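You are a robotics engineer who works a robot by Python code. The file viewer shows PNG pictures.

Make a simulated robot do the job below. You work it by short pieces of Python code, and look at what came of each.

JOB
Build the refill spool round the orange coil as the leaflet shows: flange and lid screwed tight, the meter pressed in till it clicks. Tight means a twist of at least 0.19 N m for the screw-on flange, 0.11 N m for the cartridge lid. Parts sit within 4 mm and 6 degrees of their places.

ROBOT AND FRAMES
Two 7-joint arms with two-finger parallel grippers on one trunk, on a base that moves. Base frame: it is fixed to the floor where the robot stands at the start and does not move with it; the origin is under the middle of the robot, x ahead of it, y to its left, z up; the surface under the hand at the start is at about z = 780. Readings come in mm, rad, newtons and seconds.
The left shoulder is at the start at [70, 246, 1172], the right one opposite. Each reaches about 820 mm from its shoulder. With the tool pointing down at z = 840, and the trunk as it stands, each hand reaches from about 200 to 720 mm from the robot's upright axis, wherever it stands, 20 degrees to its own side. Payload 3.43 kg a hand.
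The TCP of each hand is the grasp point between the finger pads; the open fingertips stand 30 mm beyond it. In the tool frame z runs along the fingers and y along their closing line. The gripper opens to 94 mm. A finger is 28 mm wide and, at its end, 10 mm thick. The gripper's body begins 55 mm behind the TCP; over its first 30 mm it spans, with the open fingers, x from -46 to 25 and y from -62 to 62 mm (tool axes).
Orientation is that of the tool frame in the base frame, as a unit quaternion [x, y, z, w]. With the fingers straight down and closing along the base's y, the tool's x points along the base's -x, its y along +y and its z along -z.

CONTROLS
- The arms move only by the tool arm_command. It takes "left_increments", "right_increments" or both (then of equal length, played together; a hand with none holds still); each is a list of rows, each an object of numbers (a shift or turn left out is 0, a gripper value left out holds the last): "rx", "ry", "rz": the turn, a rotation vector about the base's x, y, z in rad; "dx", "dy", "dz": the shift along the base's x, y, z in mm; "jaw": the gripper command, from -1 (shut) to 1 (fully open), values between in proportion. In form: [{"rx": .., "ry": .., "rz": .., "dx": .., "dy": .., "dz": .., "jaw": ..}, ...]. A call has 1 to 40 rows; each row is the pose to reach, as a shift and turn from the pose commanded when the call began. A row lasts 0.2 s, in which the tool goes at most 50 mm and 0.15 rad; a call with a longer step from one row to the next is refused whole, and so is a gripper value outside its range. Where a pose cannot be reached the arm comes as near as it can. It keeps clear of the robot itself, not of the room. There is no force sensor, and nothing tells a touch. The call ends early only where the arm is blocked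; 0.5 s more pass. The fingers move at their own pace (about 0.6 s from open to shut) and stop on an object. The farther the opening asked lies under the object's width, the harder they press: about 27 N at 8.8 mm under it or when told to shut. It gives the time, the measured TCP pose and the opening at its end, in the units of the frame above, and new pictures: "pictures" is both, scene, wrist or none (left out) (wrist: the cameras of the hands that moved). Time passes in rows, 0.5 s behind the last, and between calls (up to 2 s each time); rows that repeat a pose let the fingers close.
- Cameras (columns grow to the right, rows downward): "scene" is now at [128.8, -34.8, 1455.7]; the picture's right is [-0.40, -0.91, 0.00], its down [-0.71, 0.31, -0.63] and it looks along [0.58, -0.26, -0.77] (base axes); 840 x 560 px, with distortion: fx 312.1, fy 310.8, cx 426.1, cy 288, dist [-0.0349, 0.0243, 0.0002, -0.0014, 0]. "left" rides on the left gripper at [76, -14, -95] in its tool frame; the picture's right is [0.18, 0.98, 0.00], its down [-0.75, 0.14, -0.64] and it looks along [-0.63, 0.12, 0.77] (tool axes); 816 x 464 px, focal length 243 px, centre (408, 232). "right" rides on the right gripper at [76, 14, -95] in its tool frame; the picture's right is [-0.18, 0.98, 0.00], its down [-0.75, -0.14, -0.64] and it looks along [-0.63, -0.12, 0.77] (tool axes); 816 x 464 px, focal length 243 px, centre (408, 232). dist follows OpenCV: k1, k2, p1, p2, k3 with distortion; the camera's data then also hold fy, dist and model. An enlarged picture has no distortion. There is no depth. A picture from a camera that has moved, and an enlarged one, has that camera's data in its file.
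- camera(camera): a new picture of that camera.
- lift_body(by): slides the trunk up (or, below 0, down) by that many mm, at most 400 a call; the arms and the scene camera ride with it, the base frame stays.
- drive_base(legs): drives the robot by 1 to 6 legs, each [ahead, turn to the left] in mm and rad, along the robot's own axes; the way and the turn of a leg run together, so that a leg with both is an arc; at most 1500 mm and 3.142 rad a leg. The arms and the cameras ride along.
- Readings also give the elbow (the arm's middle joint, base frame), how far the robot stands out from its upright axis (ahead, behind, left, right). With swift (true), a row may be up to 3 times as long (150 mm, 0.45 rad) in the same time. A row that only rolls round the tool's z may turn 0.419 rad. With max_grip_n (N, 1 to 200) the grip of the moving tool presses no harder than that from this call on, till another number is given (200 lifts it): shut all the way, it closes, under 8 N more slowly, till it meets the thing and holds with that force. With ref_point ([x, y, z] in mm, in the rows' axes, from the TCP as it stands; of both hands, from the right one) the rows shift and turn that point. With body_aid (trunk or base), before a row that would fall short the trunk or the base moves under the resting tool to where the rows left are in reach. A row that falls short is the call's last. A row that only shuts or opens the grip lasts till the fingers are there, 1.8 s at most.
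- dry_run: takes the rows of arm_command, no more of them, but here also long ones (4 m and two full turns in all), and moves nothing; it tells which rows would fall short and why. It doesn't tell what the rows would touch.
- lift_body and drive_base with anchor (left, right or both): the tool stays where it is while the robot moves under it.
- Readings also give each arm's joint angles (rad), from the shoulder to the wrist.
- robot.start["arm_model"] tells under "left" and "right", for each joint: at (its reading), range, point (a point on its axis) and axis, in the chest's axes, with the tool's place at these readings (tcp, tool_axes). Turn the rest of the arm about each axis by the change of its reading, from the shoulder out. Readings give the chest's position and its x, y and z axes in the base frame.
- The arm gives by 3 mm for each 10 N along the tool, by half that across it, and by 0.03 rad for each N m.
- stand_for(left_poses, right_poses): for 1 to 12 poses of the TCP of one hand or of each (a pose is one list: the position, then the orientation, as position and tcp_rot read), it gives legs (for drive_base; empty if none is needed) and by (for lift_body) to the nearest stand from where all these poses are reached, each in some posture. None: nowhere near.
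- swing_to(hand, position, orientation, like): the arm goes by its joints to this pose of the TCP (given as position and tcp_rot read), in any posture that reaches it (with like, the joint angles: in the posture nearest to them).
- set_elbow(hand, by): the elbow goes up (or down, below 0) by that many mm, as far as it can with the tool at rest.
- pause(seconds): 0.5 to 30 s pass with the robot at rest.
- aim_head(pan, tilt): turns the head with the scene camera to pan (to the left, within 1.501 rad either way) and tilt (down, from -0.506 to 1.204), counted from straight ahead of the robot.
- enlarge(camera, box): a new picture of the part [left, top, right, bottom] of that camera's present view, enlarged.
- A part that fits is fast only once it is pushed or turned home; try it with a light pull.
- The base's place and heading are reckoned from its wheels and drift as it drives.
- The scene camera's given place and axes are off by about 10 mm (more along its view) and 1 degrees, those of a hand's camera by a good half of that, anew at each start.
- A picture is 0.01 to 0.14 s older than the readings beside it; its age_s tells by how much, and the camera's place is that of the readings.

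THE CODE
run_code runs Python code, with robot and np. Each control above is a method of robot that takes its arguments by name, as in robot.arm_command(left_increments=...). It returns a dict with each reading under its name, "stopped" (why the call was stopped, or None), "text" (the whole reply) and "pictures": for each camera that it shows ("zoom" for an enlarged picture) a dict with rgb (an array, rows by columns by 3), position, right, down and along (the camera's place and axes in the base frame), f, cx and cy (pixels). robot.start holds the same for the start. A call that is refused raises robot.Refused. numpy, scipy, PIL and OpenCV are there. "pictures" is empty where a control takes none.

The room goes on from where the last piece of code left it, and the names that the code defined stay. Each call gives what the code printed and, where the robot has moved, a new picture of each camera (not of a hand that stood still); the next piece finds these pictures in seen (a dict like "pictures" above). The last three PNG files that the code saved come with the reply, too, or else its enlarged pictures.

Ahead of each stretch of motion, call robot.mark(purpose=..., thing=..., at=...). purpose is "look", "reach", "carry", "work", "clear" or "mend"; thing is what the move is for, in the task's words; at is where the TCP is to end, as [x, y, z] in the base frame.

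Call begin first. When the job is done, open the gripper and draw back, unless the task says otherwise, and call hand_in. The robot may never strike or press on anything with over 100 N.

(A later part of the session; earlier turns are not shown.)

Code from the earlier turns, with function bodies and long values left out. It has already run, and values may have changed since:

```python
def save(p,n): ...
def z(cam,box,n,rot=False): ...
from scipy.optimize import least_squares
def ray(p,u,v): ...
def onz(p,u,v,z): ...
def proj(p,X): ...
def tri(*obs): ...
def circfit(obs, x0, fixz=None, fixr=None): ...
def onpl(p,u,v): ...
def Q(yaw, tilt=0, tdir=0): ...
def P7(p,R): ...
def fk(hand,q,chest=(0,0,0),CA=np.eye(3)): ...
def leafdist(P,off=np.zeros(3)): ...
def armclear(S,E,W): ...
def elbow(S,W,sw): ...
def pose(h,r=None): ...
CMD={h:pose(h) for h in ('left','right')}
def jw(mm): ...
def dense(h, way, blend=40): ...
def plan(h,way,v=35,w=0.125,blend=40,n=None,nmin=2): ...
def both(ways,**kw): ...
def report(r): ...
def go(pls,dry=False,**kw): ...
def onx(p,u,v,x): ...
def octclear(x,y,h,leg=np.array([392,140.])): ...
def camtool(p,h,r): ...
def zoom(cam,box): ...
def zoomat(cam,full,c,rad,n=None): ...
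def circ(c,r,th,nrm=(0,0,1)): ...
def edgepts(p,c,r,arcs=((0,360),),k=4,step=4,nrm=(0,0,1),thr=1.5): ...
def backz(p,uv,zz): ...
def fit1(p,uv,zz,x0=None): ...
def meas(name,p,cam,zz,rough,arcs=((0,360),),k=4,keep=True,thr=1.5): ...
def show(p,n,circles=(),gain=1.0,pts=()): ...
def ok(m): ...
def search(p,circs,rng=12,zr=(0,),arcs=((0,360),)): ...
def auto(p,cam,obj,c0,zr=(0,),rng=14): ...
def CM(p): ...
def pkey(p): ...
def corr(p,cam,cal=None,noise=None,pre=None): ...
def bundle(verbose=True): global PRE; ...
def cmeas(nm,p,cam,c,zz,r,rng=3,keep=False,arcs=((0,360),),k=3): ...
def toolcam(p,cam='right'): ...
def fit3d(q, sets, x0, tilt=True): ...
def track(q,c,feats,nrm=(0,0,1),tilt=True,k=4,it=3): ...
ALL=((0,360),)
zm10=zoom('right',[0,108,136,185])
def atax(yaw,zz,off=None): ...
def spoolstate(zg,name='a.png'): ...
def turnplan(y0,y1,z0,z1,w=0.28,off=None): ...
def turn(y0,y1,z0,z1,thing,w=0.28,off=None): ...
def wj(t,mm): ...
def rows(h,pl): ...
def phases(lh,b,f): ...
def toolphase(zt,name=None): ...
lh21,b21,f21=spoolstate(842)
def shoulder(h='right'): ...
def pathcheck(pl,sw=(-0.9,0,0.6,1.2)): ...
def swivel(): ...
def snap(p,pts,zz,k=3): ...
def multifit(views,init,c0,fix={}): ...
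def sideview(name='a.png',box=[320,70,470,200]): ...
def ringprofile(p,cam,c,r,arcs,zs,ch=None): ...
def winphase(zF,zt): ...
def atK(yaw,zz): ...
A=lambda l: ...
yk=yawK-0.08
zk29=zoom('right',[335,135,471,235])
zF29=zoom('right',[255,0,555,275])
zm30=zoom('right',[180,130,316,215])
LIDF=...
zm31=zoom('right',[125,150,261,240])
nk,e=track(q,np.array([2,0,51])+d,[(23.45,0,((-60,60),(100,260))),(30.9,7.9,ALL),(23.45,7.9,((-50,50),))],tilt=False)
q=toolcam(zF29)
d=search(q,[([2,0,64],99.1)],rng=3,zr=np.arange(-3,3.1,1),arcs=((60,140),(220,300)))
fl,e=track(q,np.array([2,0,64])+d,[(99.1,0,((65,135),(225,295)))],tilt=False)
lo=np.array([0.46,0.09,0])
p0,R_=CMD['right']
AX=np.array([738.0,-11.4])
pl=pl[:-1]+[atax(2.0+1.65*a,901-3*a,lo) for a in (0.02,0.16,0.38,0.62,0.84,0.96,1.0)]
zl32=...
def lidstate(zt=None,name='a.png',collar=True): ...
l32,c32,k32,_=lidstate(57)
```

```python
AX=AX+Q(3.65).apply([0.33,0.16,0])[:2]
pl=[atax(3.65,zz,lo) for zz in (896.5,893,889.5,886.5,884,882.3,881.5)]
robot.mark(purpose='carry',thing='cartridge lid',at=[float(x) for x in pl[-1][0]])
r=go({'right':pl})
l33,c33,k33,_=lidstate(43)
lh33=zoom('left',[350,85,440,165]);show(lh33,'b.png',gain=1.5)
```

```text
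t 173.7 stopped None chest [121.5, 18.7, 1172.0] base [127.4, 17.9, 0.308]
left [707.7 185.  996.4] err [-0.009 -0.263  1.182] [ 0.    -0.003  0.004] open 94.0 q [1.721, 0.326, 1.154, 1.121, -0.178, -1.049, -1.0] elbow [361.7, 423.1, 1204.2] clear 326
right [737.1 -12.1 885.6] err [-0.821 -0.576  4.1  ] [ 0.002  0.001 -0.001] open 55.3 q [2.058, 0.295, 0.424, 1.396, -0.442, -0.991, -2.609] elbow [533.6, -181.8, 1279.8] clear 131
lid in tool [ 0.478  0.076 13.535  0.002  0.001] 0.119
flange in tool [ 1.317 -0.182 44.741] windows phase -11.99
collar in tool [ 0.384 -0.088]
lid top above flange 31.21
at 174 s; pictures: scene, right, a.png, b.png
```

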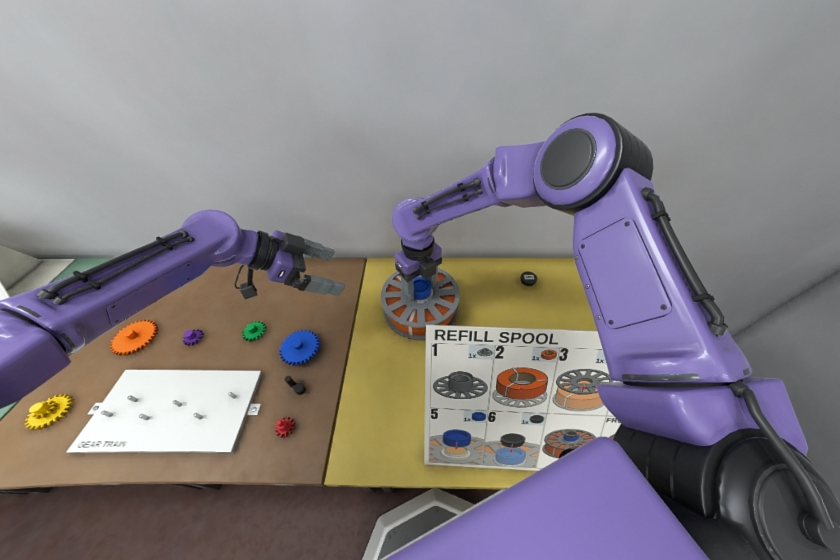

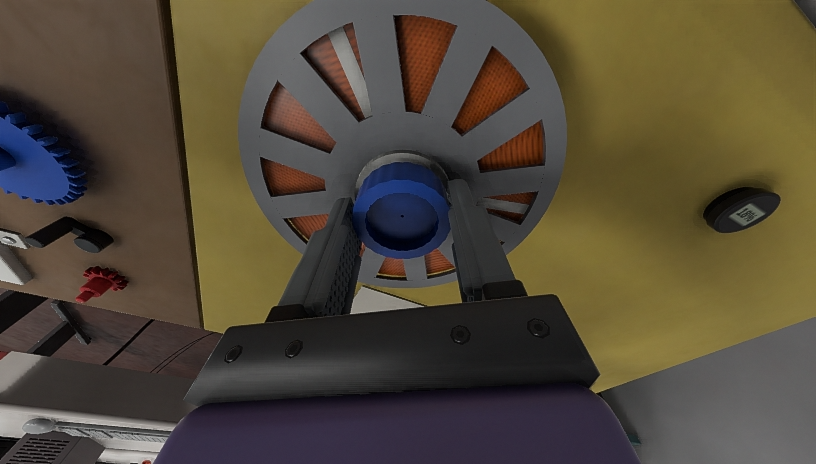

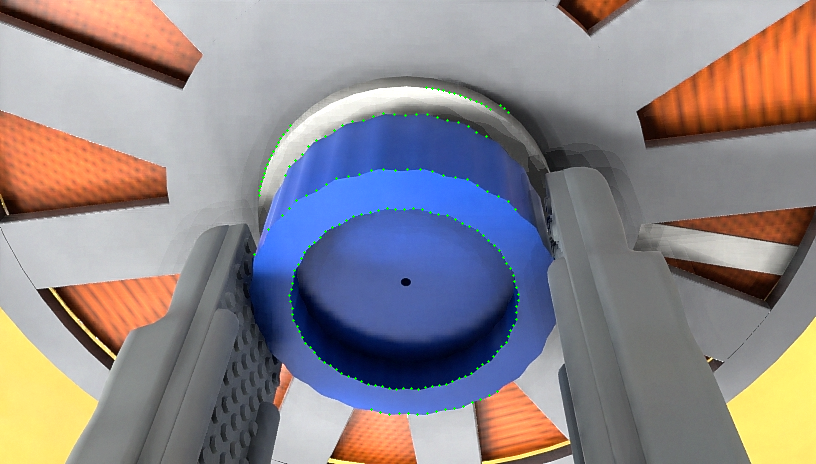

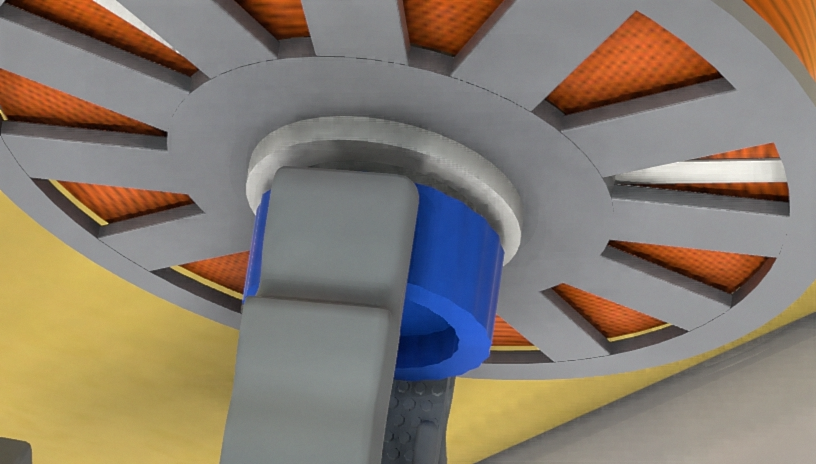

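```python
r=turn(3.65,0.75,881.3,879.8,'cartridge lid',off=lo)
l34,c34,k34,_=lidstate(43)
lh34=zoom('left',[350,85,440,165]);show(lh34,'b.png',gain=1.5)
```

```text
t 176.7 stopped None chest [123.5, 18.4, 1170.7] base [127.4, 17.9, 0.308]
left [707.5 185.2 996.6] err [-0.209 -0.063  1.382] [-0.004 -0.005  0.006] open 94.0 q [1.724, 0.328, 1.154, 1.122, -0.176, -1.052, -0.998] elbow [361.6, 424.6, 1203.9] clear 328
right [738.6 -10.2 884.3] err [-0.164  0.931  4.5  ] [ 0.     0.    -0.001] open 55.3 q [2.133, -0.159, -0.084, 1.389, 0.459, -0.881, -0.284] elbow [494.9, -75.6, 1297.6] clear 126
lid in tool [ 0.405  0.056 13.611  0.001  0.001] 0.124
flange in tool [ 0.148 -0.588 43.361] windows phase 1.80
collar in tool [ 0.342 -0.084]
lid top above flange 29.75
at 177 s; pictures: scene, right, a.png, b.png
```

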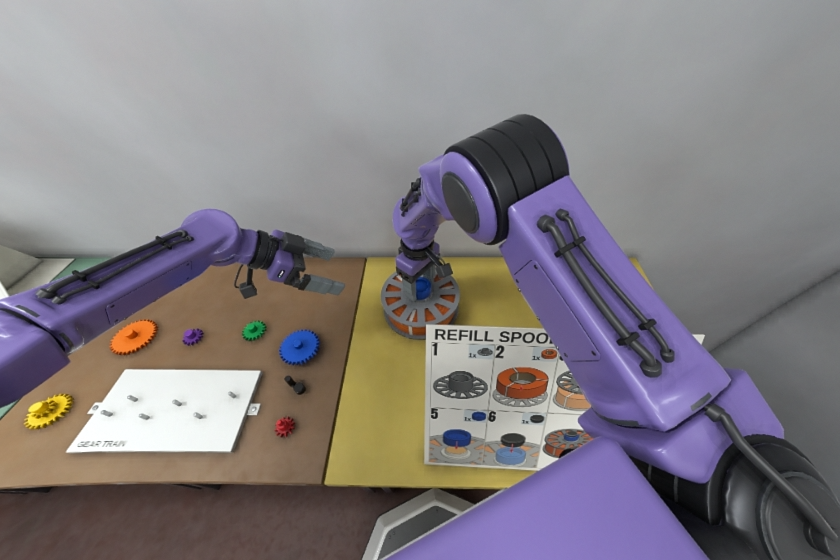

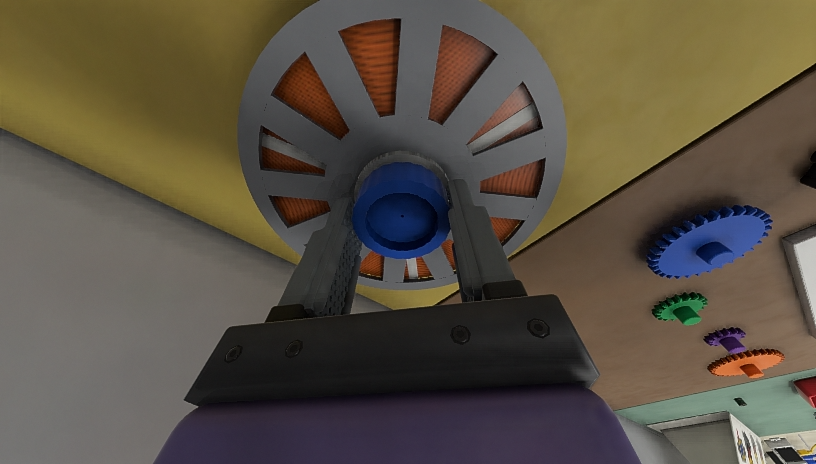

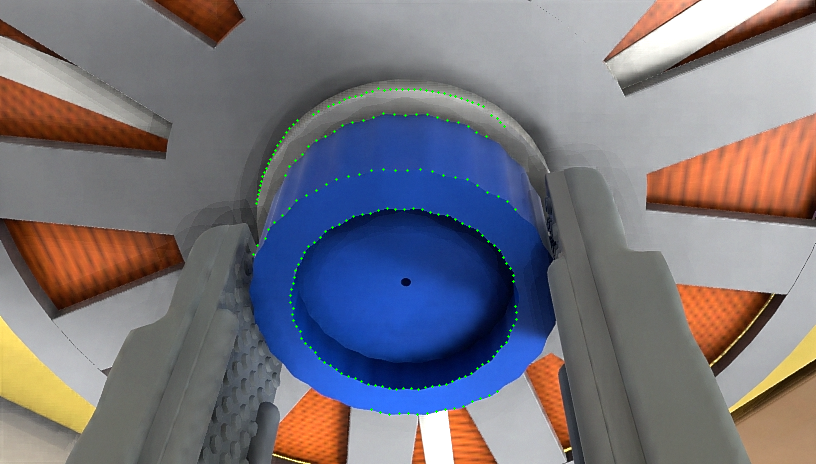

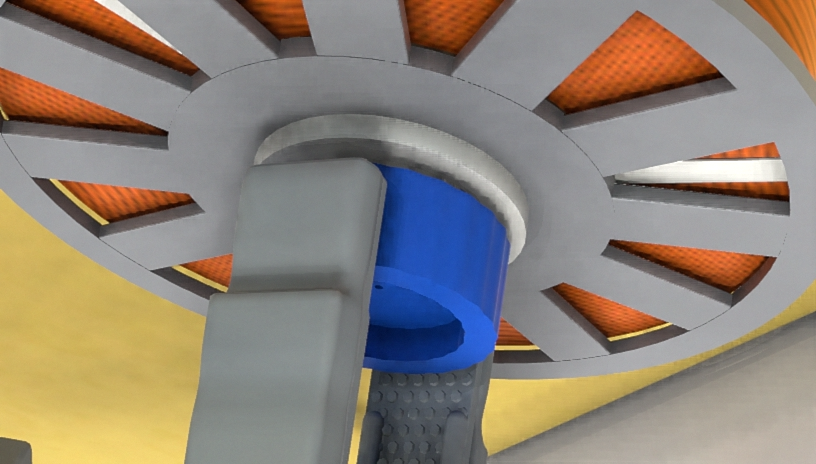

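```python
r=turn(0.75,-2.4,879.7,878.1,'cartridge lid',off=lo)
l35,c35,k35,_=lidstate(42)
lh35=zoom('left',[350,85,440,165]);show(lh35,'b.png',gain=1.5)
```

```text
t 179.8 stopped None chest [123.4, 18.7, 1170.2] base [127.4, 17.9, 0.308]
left [707.5 185.4 996.6] err [-0.209  0.137  1.382] [-0.004 -0.005  0.006] open 94.0 q [1.724, 0.328, 1.154, 1.122, -0.176, -1.052, -0.997] elbow [361.6, 424.6, 1203.9] clear 328
right [738.3 -10.5 882.7] err [0.334 1.123 4.6  ] [ 0.003 -0.003 -0.001] open 55.3 q [2.112, -0.283, -0.223, 1.393, 0.73, -0.916, 2.723] elbow [485.6, -45.1, 1290.7] clear 116
lid in tool [ 0.558  0.086 13.45  -0.001  0.   ] 0.12
flange in tool [-0.279  0.372 41.809] windows phase 1.41
collar in tool [0.323 0.018]
lid top above flange 28.36
at 180 s; pictures: scene, right, a.png, b.png
```

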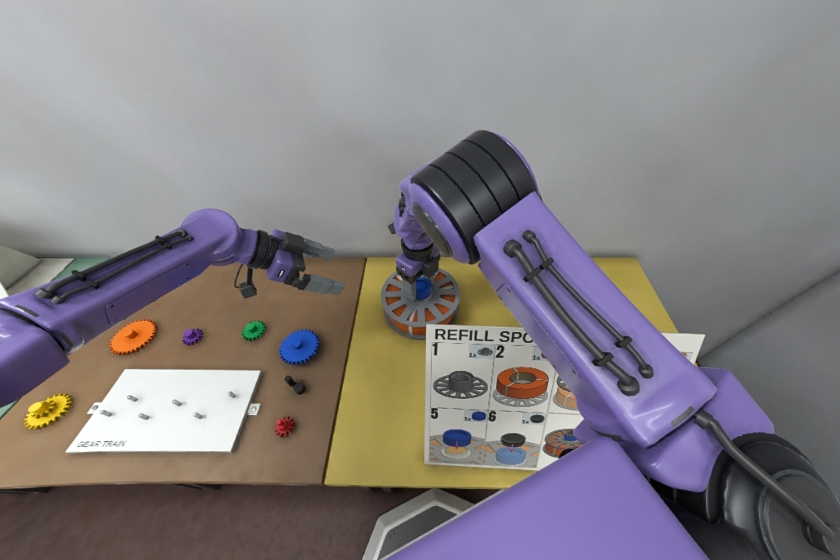

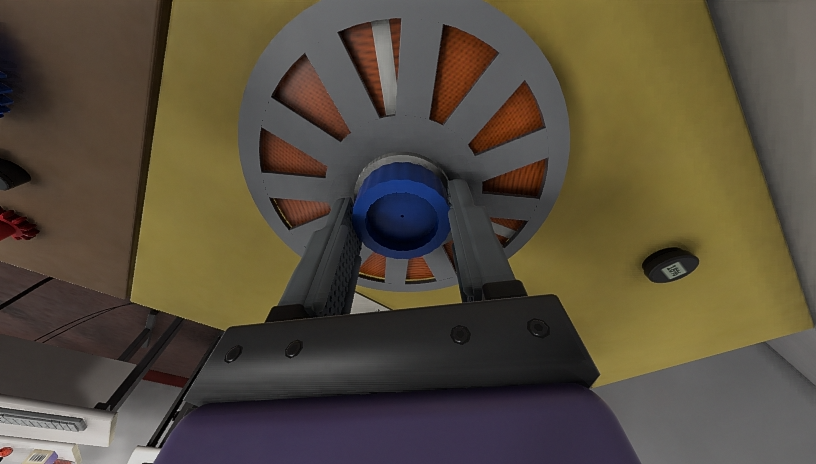

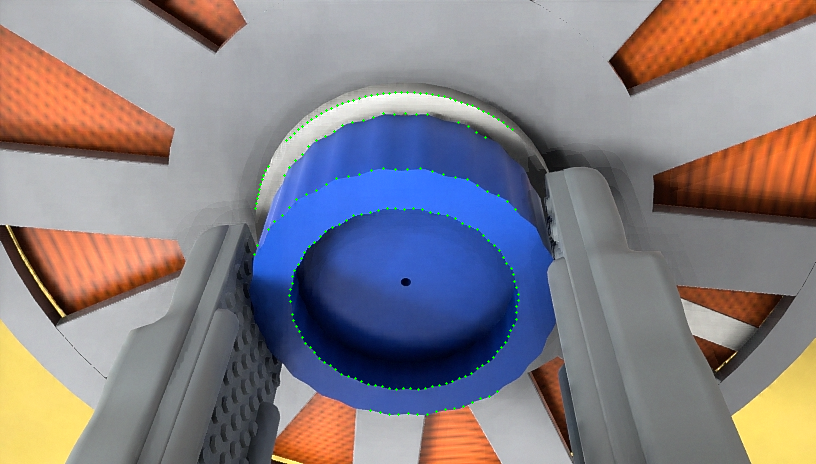

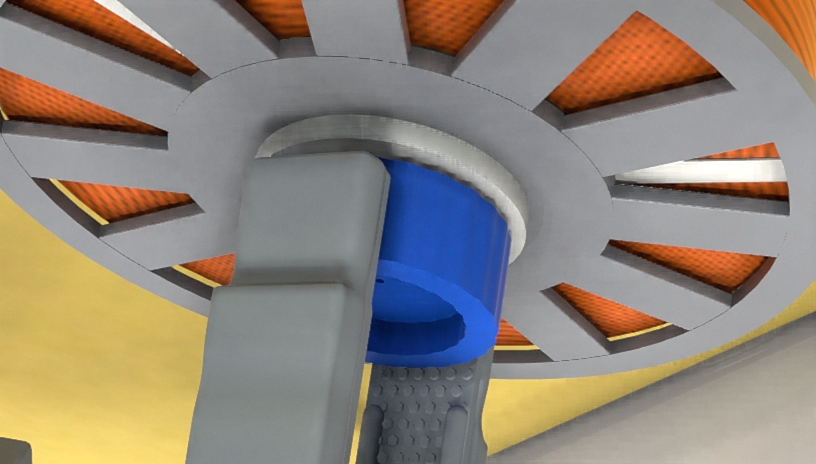

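```python
pl=[atax(-2.4,880.3,lo),atax(-2.4,882.3,lo),wj(atax(-2.4,882.3,lo),68)]
pl+=[wj(t,68) for t in turnplan(-2.4,3.62,882.3,882.3,w=0.40,off=lo)]
pl+=[wj(atax(3.62,882.3,lo),68),(atax(3.62,882.3,lo)[0],Q(3.62),-1.0)]
m={'right':pl}
if ok(m):
    robot.mark(purpose='work',thing='cartridge lid',at=[float(x) for x in pl[-1][0]])
    r=go(m)
    l36,c36,k36,_=lidstate(42,'b.png')
    if 54<r['right_opening']<57 and abs(c36[2]-l36[2]-28.4)<0.6:
        pl=[atax(3.62,880.3,lo),atax(3.58,878.5,lo)]+turnplan(3.58,0.35,877.9,876.2,off=lo)
        if ok({'right':pl}):
            r=go({'right':pl})
            l37,c37,k37,_=lidstate(40)
            lh37=zoom('left',[350,85,440,165]);show(lh37,'c.png',gain=1.5)
```

```text
t 185.5 stopped None chest [123.0, 20.2, 1170.8] base [127.4, 17.9, 0.308]
left [708.1 184.8 995.6] err [ 0.391 -0.463  0.382] [ 0.    -0.003  0.004] open 94.0 q [1.724, 0.328, 1.154, 1.122, -0.176, -1.052, -0.997] elbow [361.6, 424.6, 1203.9] clear 329
right [737.9 -12.3 882.4] err [-0.016 -0.789  0.1  ] [ 0.001  0.004 -0.002] open 54.7 q [1.845, 0.55, 0.859, 1.395, -0.845, -1.269, -2.295] elbow [546.4, -242.0, 1218.0] clear 94
lid in tool [ 1.331  0.069 12.564  0.004  0.003] 0.12
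flange in tool [ 1.208  0.245 40.968] windows phase -13.64
collar in tool [ 1.165 -0.018]
lid top above flange 28.40
t 189.3 stopped None chest [123.3, 18.6, 1173.0] base [127.4, 17.9, 0.308]
left [707.7 185.4 995.4] err [-0.009  0.137  0.182] [-0.002 -0.004  0.006] open 94.0 q [1.723, 0.326, 1.154, 1.122, -0.176, -1.051, -1.0] elbow [359.5, 424.6, 1203.9] clear 327
right [739.9  -9.8 881.8] err [1.071 1.506 5.6  ] [-0.001 -0.004  0.006] open 54.7 q [2.101, 0.126, 0.225, 1.386, -0.143, -0.888, 0.473] elbow [522.3, -141.7, 1290.0] clear 136
lid in tool [ 1.224  0.077 12.633  0.008  0.001] 0.121
flange in tool [ 1.518  0.034 39.454] windows phase 9.07
collar in tool [ 1.164 -0.04 ]
lid top above flange 26.82
at 189 s; pictures: scene, right, b.png, a.png, c.png
```

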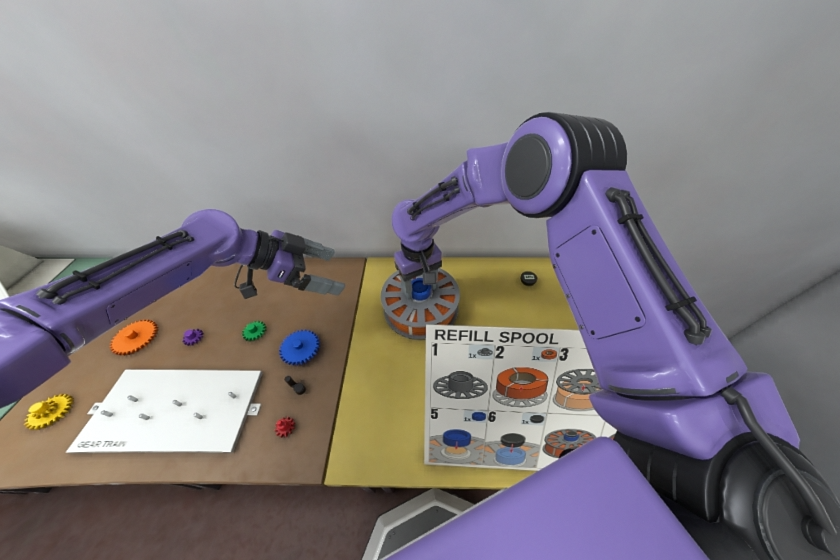

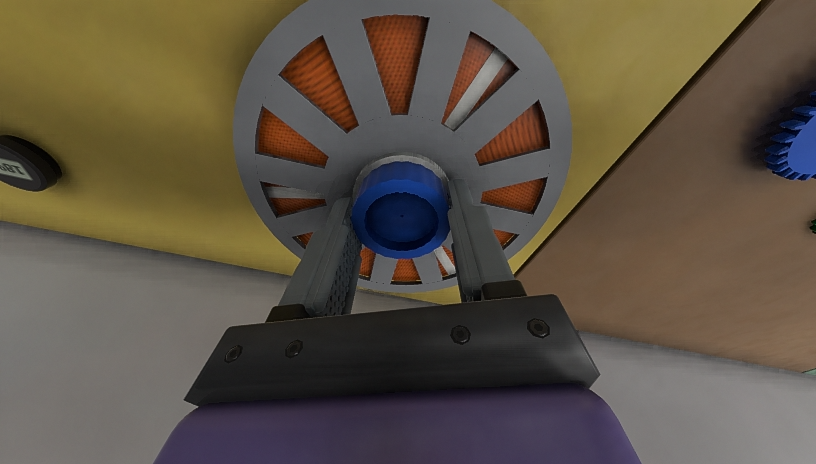

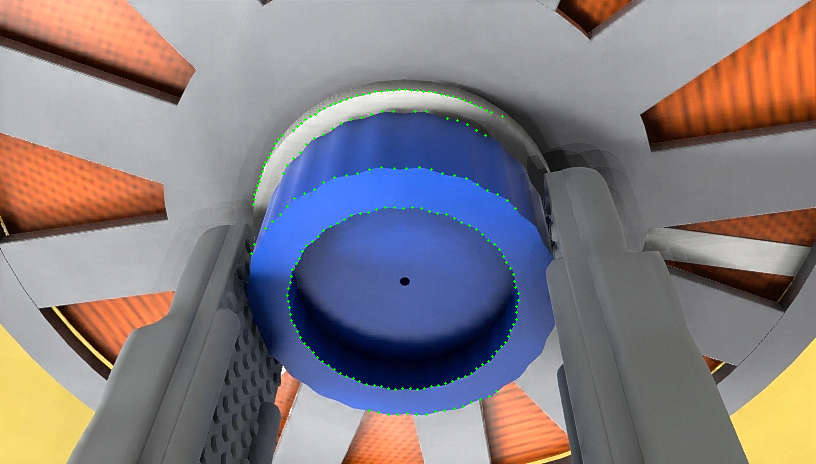

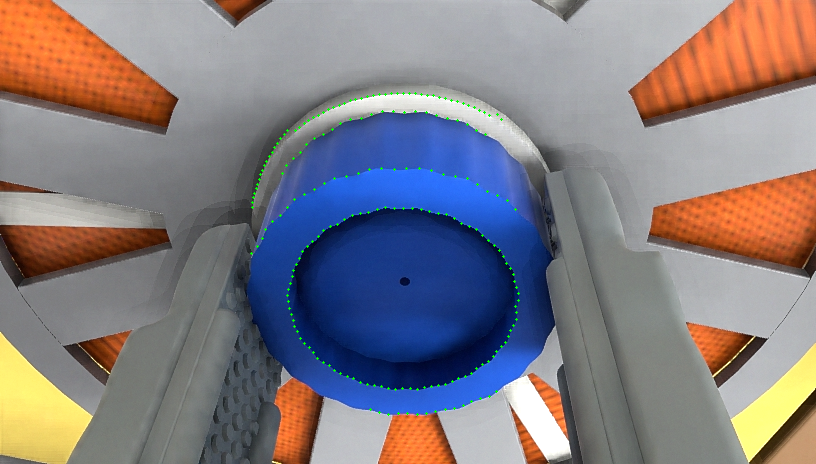

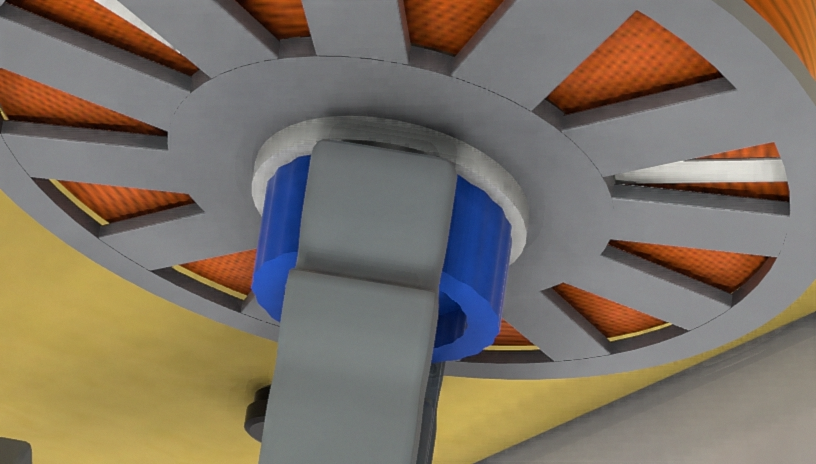

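```python
lo=np.array([1.2,0.08,0]);p0,R_=CMD['right'];AX=(p0+R_.apply(lo))[:2]+[-0.3,0]
pl=[atax(0.35,874.6,lo),atax(0.33,873.2,lo)]+turnplan(0.33,-0.25,872.8,872.6,w=0.1,off=lo)
robot.mark(purpose='work',thing='cartridge lid',at=[float(x) for x in pl[-1][0]])
r=go({'right':pl})
l38,c38,k38,_=lidstate(39)
lh38=zoom('left',[350,85,440,165]);show(lh38,'c.png',gain=1.5)
lh38,b38,f38=spoolstate(842,'b.png');phases(lh38,b38,f38);phases(lh21,b21,f21)
print('free phase would be',(np.degrees(-0.25)-11.1+15)%30-15)
```

```text
t 191.8 stopped None chest [122.0, 18.5, 1171.4] base [127.4, 17.9, 0.308]
left [707.2 185.8 995.7] err [-0.509  0.537  0.482] [-0.002 -0.004  0.006] open 94.0 q [1.724, 0.328, 1.154, 1.122, -0.176, -1.051, -0.998] elbow [364.2, 426.3, 1199.7] clear 327
right [739.7  -9.8 881.5] err [1.183 2.217 8.9  ] [-0.    -0.004  0.006] open 54.7 q [2.114, 0.035, 0.126, 1.381, 0.04, -0.867, 0.958] elbow [517.0, -121.9, 1296.3] clear 131
lid in tool [ 1.226  0.054 12.584  0.005  0.001] 0.12
flange in tool [ 1.126 -0.449 39.251] windows phase 4.90
collar in tool [ 1.155 -0.016]
lid top above flange 26.67
base [739.897 -11.948 782.276] 0.07 flange [739.743 -11.777 840.62   -0.002  -0.   ] 0.082 rel [-0.154  0.171 58.344]
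flange windows phase 10.90 deg (mod 30), strap 159.58 deg
flange windows phase 10.84 deg (mod 30), strap 159.42 deg
free phase would be 4.576055121729418
at 192 s; pictures: scene, right, a.png, c.png, b.png
```

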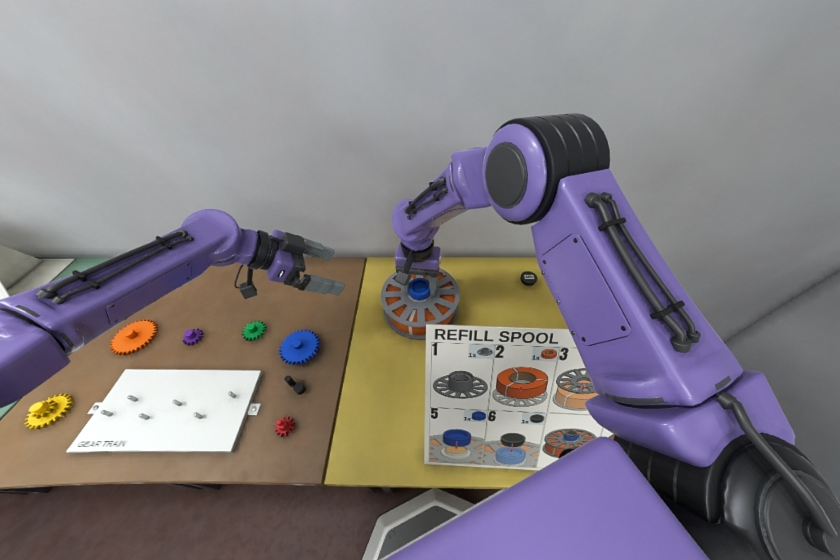

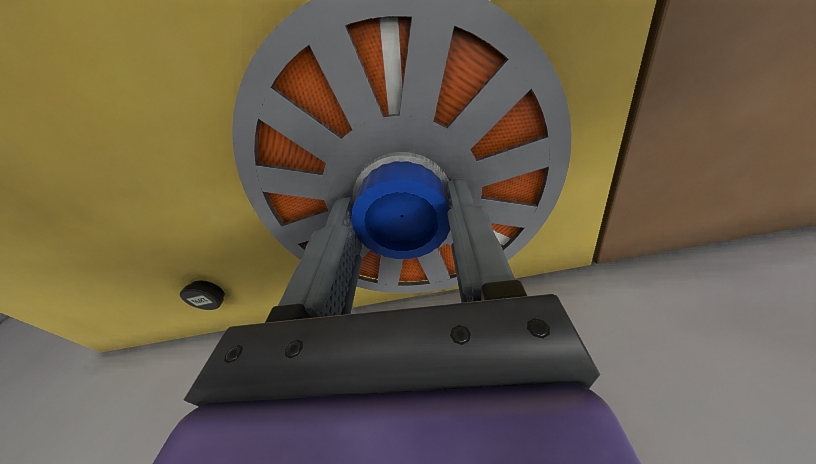

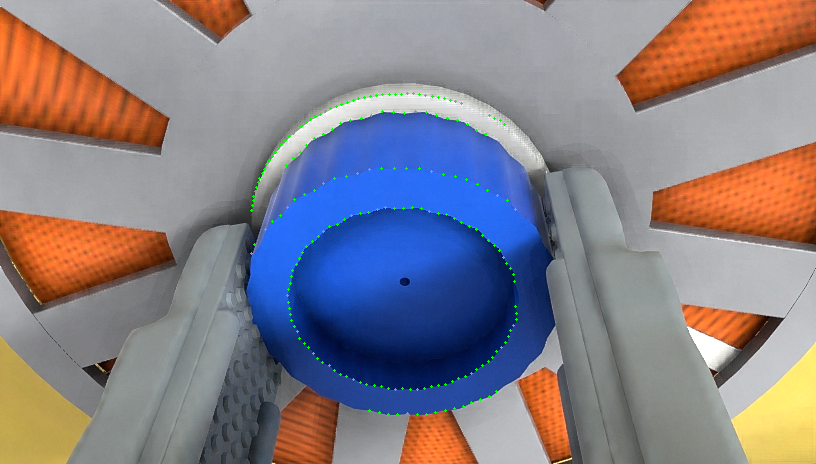

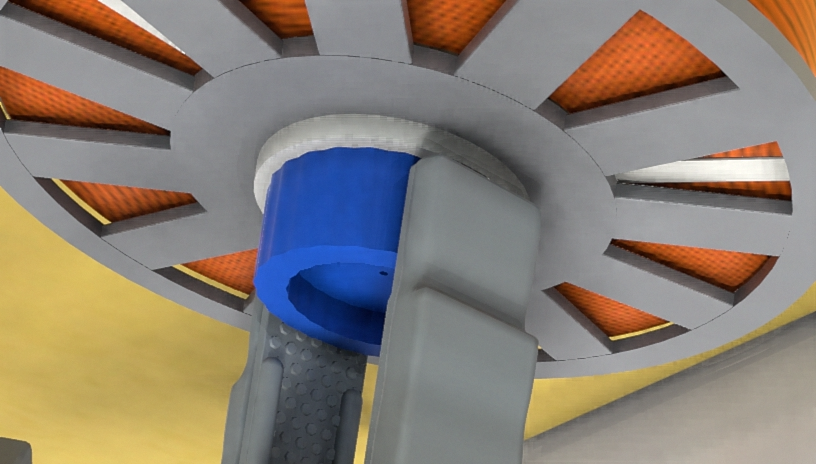

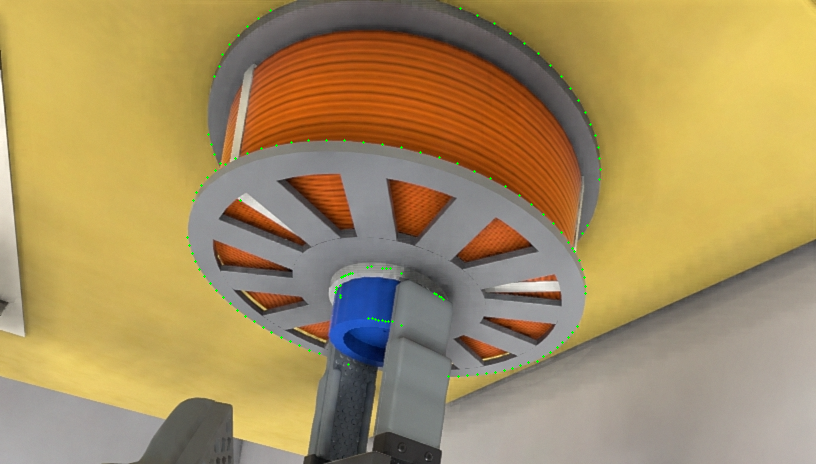

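```python
zl38=_
def facets(zl,c,zz,N=None):
    q=toolcam(zl);uv=edgepts(q,[c[0],c[1],zz],30.9,((-62,48),),k=3,step=0.4);P=backz(q,uv,zz)[:,:2]-c[:2]
    th=np.arctan2(P[:,1],P[:,0]);rr=np.linalg.norm(P,axis=1);m=np.abs(rr-np.polyval(np.polyfit(th,rr,3),th))<.25;th,rr=th[m],rr[m];e=rr-np.polyval(np.polyfit(th,rr,4),th)
    return {n:(round(float(2*abs(np.mean(e*np.exp(1j*n*th)))),3),round(float(np.degrees(np.angle(np.mean(e*np.exp(1j*n*th))))/n),2)) for n in (24,32,36,40,48,64)}
print(facets(zl32,k32,c32[2]-5.35));print(facets(zl38,k38,c38[2]-5.35))
pl=[atax(-0.26,871,lo),atax(-0.30,869.8,lo)]+turnplan(-0.30,-1.10,869.5,869.4,w=0.13,off=lo)
robot.mark(purpose='work',thing='cartridge lid',at=[float(x) for x in pl[-1][0]])
r=go({'right':pl})
l39,c39,k39,zl39=lidstate(39);print(facets(zl39,k39,c39[2]-5.35))
lh39=zoom('left',[350,85,440,165]);show(lh39,'c.png',gain=1.5)
lh39,b39,f39=spoolstate(842,'b.png');phases(lh39,b39,f39)
print('free phase would be',(np.degrees(-1.10)-11.1+15)%30-15)
```

```text
{24: (0.012, 0.73), 32: (0.007, 1.54), 36: (0.008, -2.37), 40: (0.04, 2.07), 48: (0.008, 1.46), 64: (0.014, 0.75)}
{24: (0.018, -0.23), 32: (0.018, -0.5), 36: (0.017, 3.22), 40: (0.031, -4.07), 48: (0.012, -0.76), 64: (0.014, -0.8)}
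t 194.2 stopped None chest [120.5, 18.0, 1170.8] base [127.4, 17.9, 0.308]
left [706.3 185.8 997.4] err [-1.409  0.537  2.182] [-0.002 -0.004  0.004] open 94.0 q [1.724, 0.328, 1.154, 1.122, -0.176, -1.051, -0.998] elbow [364.2, 426.3, 1199.7] clear 326
right [739.3 -12.4 880.2] err [ 1.453  0.348 10.8  ] [ 0.002 -0.008  0.009] open 54.8 q [2.122, -0.096, -0.021, 1.386, 0.328, -0.853, 1.618] elbow [506.0, -88.8, 1296.1] clear 125
lid in tool [ 1.268  0.149 12.063  0.002 -0.006] 0.107
flange in tool [ 1.416  0.248 38.643] windows phase -13.54
collar in tool [ 1.189 -0.059]
lid top above flange 26.58
{24: (0.007, -1.61), 32: (0.026, -1.64), 36: (0.029, 4.09), 40: (0.027, -3.62), 48: (0.012, -0.93), 64: (0.018, -1.15)}
base [738.859 -10.279 782.84 ] 0.03 flange [738.8   -10.165 840.965  -0.     -0.001] 0.094 rel [-0.059  0.114 58.125]
flange windows phase 10.99 deg (mod 30), strap 159.49 deg
free phase would be -14.12535746439056
at 194 s; pictures: scene, right, a.png, c.png, b.png
```

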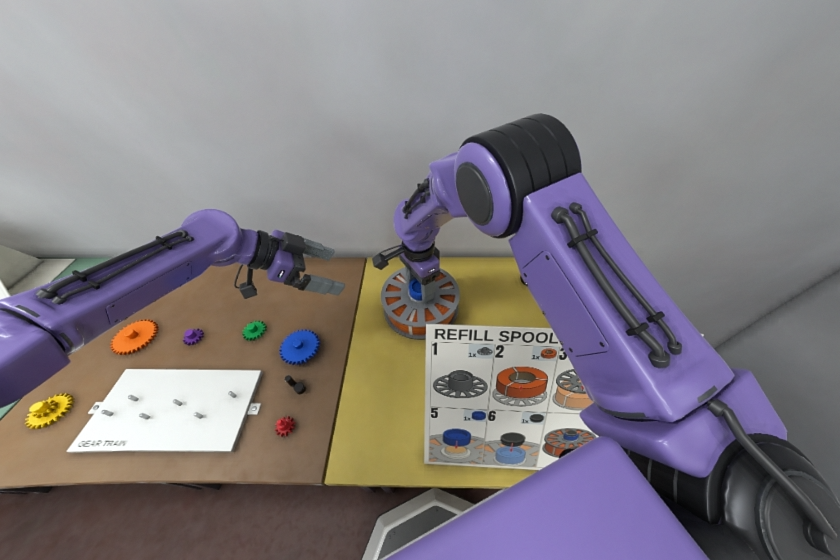

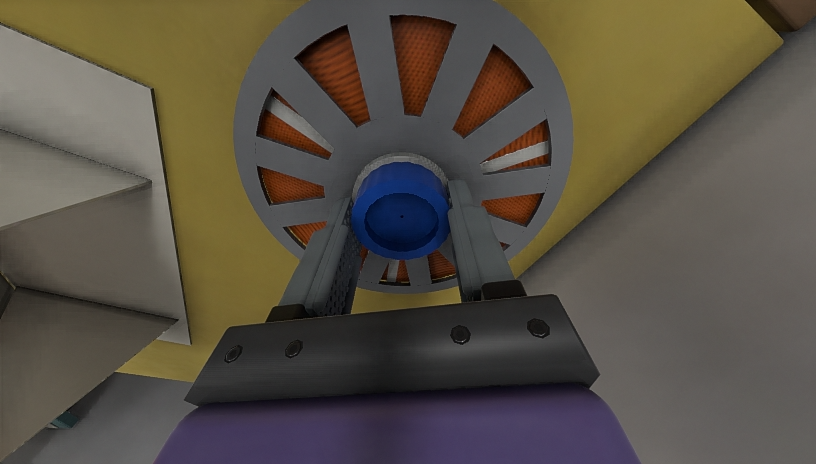

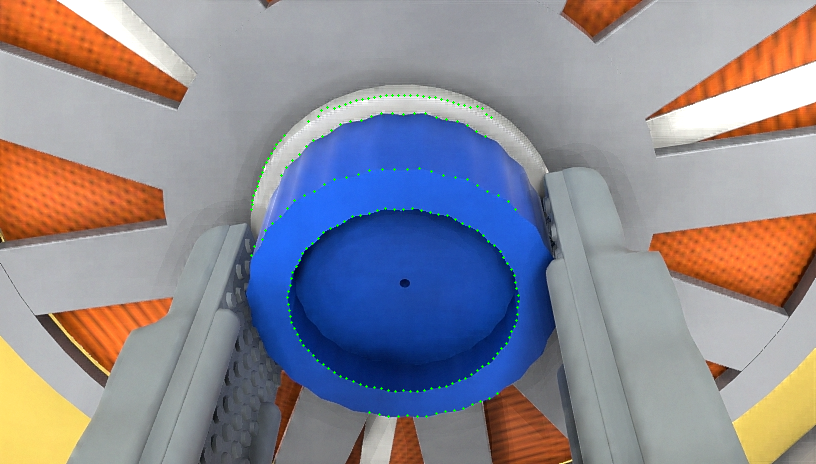

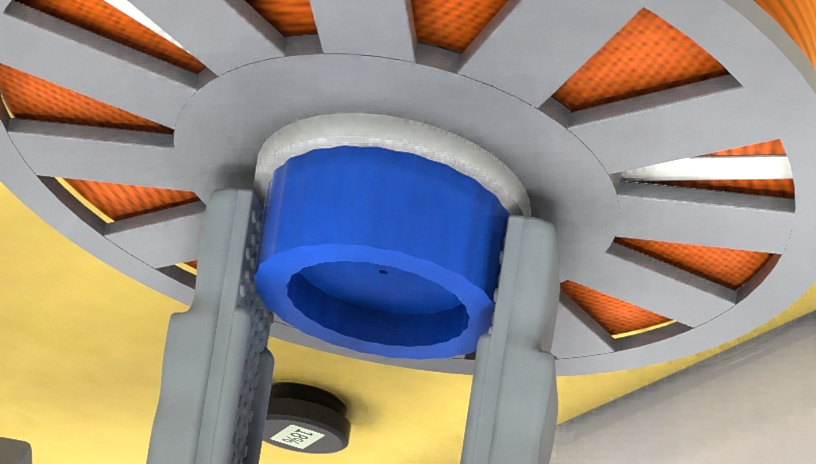

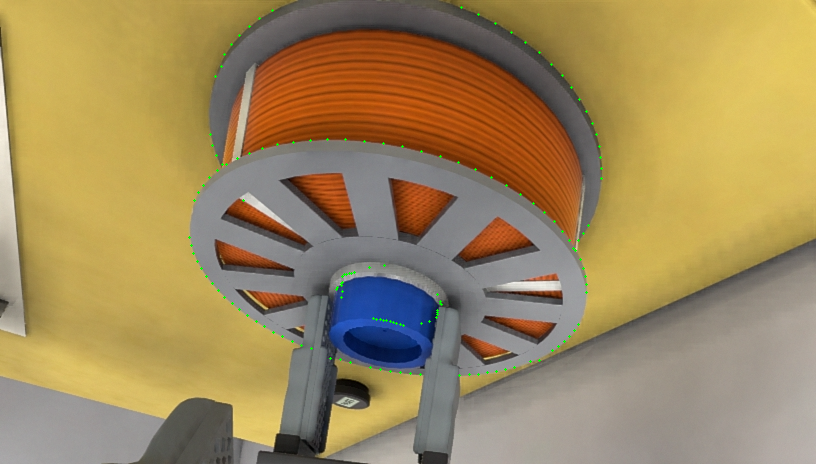

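```python
q1m,q2m,q3m=corr(zm31,'right'),corr(zm30,'right'),corr(zm10,'right')
Vm=[('face',q1m,A([(168,195),(190,135),(265,116),(380,137),(490,197),(570,280),(597,360),(570,412),(510,432),(400,416),(280,355),(200,270)])),
    ('edge',q1m,A([(144,178),(170,112),(255,85),(380,105),(510,175),(595,270),(630,360),(600,420),(520,442),(400,424),(270,358),(180,265)])),
    ('under',q1m,A([(255,68),(330,52),(430,70),(540,135),(620,215),(662,295)])),
    ('bead',q1m,A([(385,47),(470,63),(560,112),(630,180),(672,255)])),
    ('edge',q2m,A([(188,190),(215,120),(300,93),(410,118),(510,195),(565,305),(540,380),(455,411),(340,380),(240,300)])),
    ('face',q2m,A([(206,200),(235,140),(305,116),(400,140),(490,210),(538,300),(520,365),(450,398)])),
    ('under',q2m,A([(290,75),(370,73),(470,110),(550,185),(588,265)]))]
xm=multifit(Vm,{'face':(796.5,19.6),'edge':(795.5,22.6),'under':(788,22.6),'bead':(782,20.3)},[792,-321])
lm39=zoom('left',[365,140,405,172]);ql=corr(lm39,'left')
cs=[([xm[0],xm[1],xm[2+2*i]],xm[3+2*i]) for i in range(4)]
show(q1m,'a.png',gain=2.5,circles=cs);show(lm39,'b.png',gain=3)
```

```text
centre [ 791.467 -317.916] med res 0.154
   face [799.241  19.519]
   edge [798.049  22.17 ]
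   under [791.568  22.556]
   bead [784.889  20.27 ]
at 194 s; pictures: a.png, b.png
```

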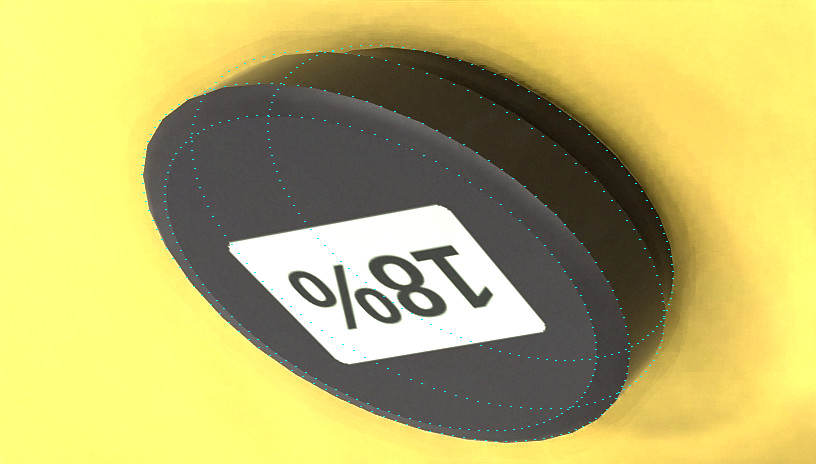

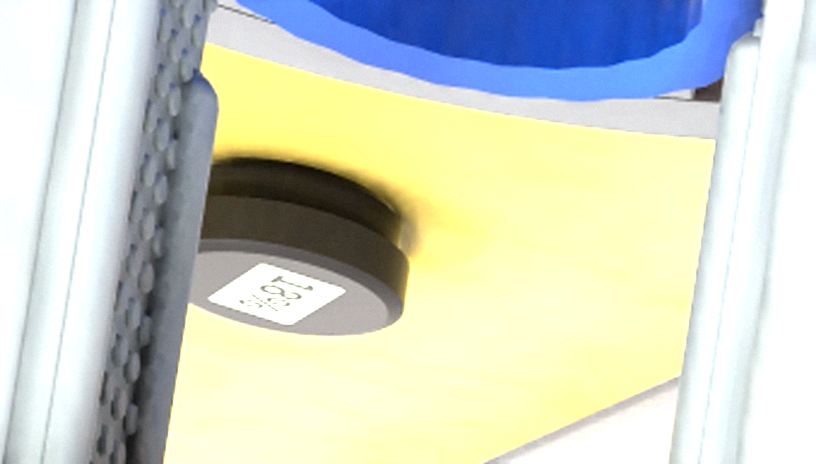

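```python
pl=[atax(-1.10,873,lo),atax(-1.10,877,lo),atax(-1.10,880,lo),wj(atax(-1.10,880,lo),68),wj(atax(-1.10,888,lo),68),wj(atax(-1.10,903,lo),68),wj(atax(-1.10,912,lo),68)]
robot.mark(purpose='clear',thing='cartridge lid',at=[float(x) for x in pl[-1][0]])
r=go({'right':pl})
zl40=zoom('right',[335,135,471,240]);zF40=zoom('right',[255,0,555,275]);q=toolcam(zl40)
d=search(q,[([1,0,44.5],20.52),([1,0,44.5],27.68)],rng=3,zr=np.arange(-3,3.1,.5))
l40,e=track(q,np.array([1,0,44.5])+d,[(20.52,0,ALL),(27.68,0,ALL)],k=5,tilt=False);print('lid in tool',l40[:3],'cmd-frame',CMD['right'][0]+CMD['right'][1].apply(l40[:3]))
LIDCMD=CMD['right'][0]+CMD['right'][1].apply(l40[:3])
c40=winphase(zF40,71);print('lid top above flange',c40[2]-l40[2]);show(q,'b.png',gain=1.8)
yawM=-0.5;tg=np.array([791.,-320.5,858])
pl=plan('right',[((785,-270,905),Q(-0.55),60),(tg,Q(yawM),60)],v=36,blend=45);pathcheck(pl)
if ok({'right':pl}):
    robot.mark(purpose='reach',thing='meter',at=[float(x) for x in tg])
    r=go({'right':pl});print('swivel',swivel())
    zm41=zoom('right',[340,135,476,225]);show(zm41,'a.png',gain=2.5)
```

```text
t 196.4 stopped None chest [123.7, 18.8, 1170.5] base [127.4, 17.9, 0.308]
left [708.  183.5 995.7] err [ 0.291 -1.763  0.482] [-0.001 -0.002  0.004] open 94.0 q [1.724, 0.328, 1.154, 1.122, -0.176, -1.052, -0.998] elbow [364.2, 426.3, 1199.7] clear 328
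right [737.7 -12.5 912. ] err [-0.147  0.248  0.   ] [ 0.004  0.002 -0.003] open 67.7 q [2.21, -0.096, -0.017, 1.429, 0.347, -0.913, 1.642] elbow [494.5, -96.5, 1320.0] clear 143
lid in tool [ 1.647  1.118 43.601] cmd-frame [738.096 -10.773 868.399]
flange in tool [ 1.095  1.917 70.408] windows phase -14.45
lid top above flange 26.806961547560235
rows 12 hand gap 167 arm gaps [ 83. 116. 103.  55.] reach 503..554
t 199.3 stopped None chest [123.7, 18.7, 1170.2] base [127.4, 17.9, 0.308]
left [708.  183.4 995.7] err [ 0.291 -1.863  0.482] [-0.001 -0.002  0.004] open 94.0 q [1.724, 0.328, 1.154, 1.122, -0.176, -1.051, -0.998] elbow [364.2, 426.3, 1199.7] clear 328
right [ 791.5 -322.1  858.2] err [ 0.5 -1.6  0.2] [ 0.004  0.001 -0.005] open 60.0 q [2.053, 0.604, -0.096, 1.161, 0.019, -0.965, 0.646] elbow [530.8, -285.0, 1252.5] clear 114
swivel 0.1828078120368381
at 199 s; pictures: scene, right, b.png, a.png
```

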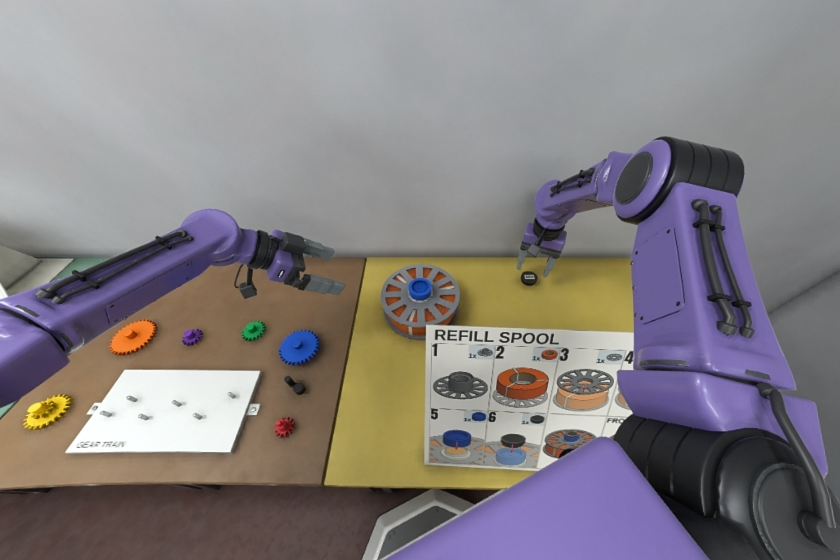

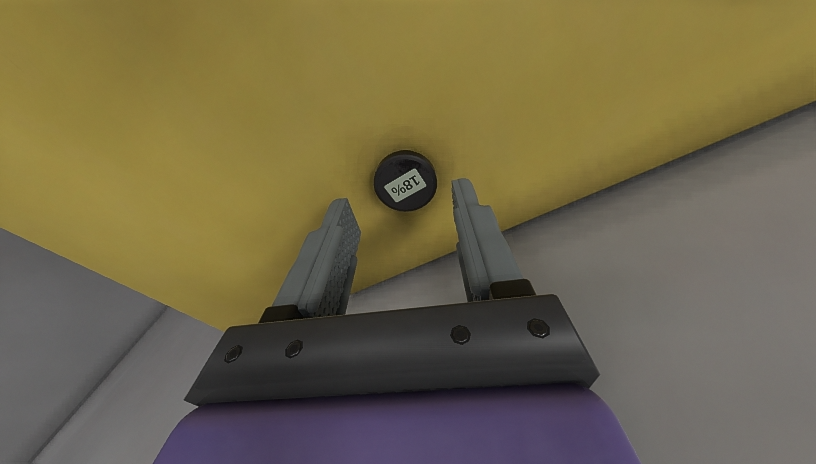

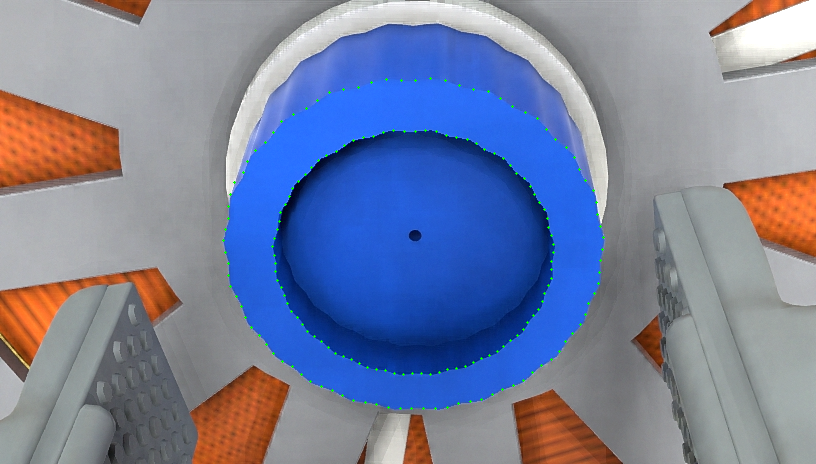

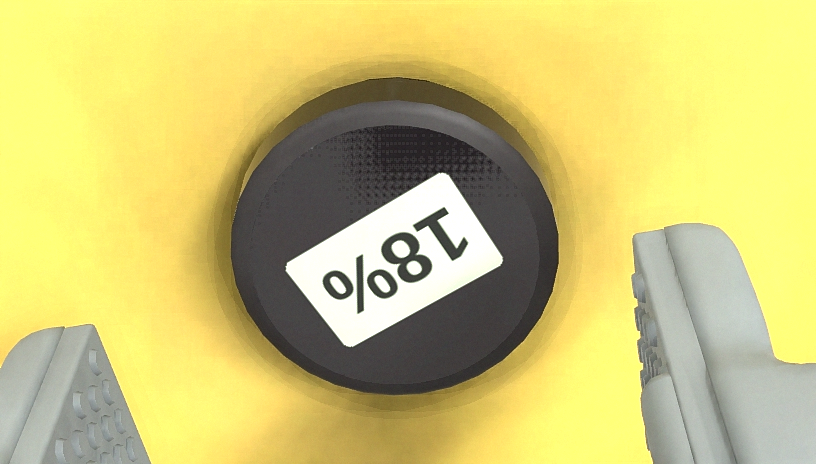

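```python
q4m=corr(zm41,'right')
V4=[('face',q4m,snap(q4m,A([(251,255),(275,180),(330,138),(395,125),(465,142),(520,190),(541,255),(515,330),(455,373),(395,384),(325,368),(272,320)]),797)),
    ('edge',q4m,snap(q4m,A([(231,248),(255,168),(320,116),(395,100),(470,117),(535,172),(559,248),(532,330),(465,380),(395,395),(315,377),(255,322)]),796)),
    ('under',q4m,snap(q4m,A([(262,142),(300,104),(350,83),(395,77),(445,85),(490,106),(525,140)]),789))]
xm=multifit(Vm+V4,{'face':(796.5,19.6),'edge':(795.5,22.6),'under':(788,22.6),'bead':(782,20.3)},[792,-321])
print(tri((q4m,443,172),(q1m,440,205)),tri((q4m,503,262),(q1m,546,327)),tri((q4m,350,347),(q1m,343,363)),tri((q4m,286,265),(q1m,229,244)))
qt=toolcam(zm41)
for ze in (61,62,63):
    Vt=[(n,qt,uv) for n,_,uv in V4];print('edge at',ze);multifit(Vt,{'face':(ze-1.2,19.6),'edge':(ze,22.5),'under':(ze+6.5,22.5)},[0,0],fix={'edge':ze})
```

```text
centre [ 793.188 -323.227] med res 0.046
   face [794.922  20.243]
   edge [793.715  23.025]
   under [785.951  22.997]
   bead [780.28   21.374]
(array([ 786.494, -309.235,  795.306]), [0.2, 0.2]) (array([ 802.346, -311.207,  794.955]), [0.3, 0.3]) (array([ 799.183, -336.83 ,  795.33 ]), [0.2, 0.2]) (array([ 783.488, -334.999,  794.98 ]), [0.2, 0.2])
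edge at 61
centre [-1.401  0.918] med res 0.026
   face [59.81  19.948]
   edge [61.   22.68]
   under [68.931 22.546]
edge at 62
centre [-1.94   0.793] med res 0.026
   face [60.803 20.077]
   edge [62.    22.826]
   under [69.982 22.692]
edge at 63
centre [-2.479  0.669] med res 0.026
   face [61.795 20.206]
   edge [63.    22.973]
   under [71.032 22.838]
at 199 s; pictures: none, as the robot has not moved
```

```python
p0,R_=CMD['right']
g=p0+R_.apply([-3.0-0.3,0.55-0.1,40.4])
pl=plan('right',[(g+[0,0,18],R_,56),(g,R_,56)],v=14,blend=10)
pl+=[(g,R_,jw(56)),(g,R_,-1.0)]
if ok({'right':pl}):
    robot.mark(purpose='reach',thing='meter',at=[float(x) for x in g])
    r=go({'right':pl})
    zm42=zoom('right',[335,160,471,255]);show(zm42,'a.png',gain=2.5)
    lm42=zoom('left',[360,138,410,178]);show(lm42,'b.png',gain=2.5)
```

```text
t 201.6 stopped None chest [123.6, 18.7, 1170.2] base [127.4, 17.9, 0.308]
left [707.9 183.4 995.6] err [ 0.191 -1.863  0.382] [-0.001 -0.002  0.004] open 94.0 q [1.724, 0.328, 1.154, 1.122, -0.176, -1.052, -0.998] elbow [364.2, 426.3, 1199.7] clear 328
right [ 793.7 -322.1  817.8] err [-0.412 -0.413  0.2  ] [ 0.004  0.001 -0.005] open 44.1 q [1.904, 0.607, -0.038, 1.061, 0.04, -0.935, 0.618] elbow [538.9, -280.7, 1222.9] clear 92
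at 202 s; pictures: scene, right, a.png, b.png
```

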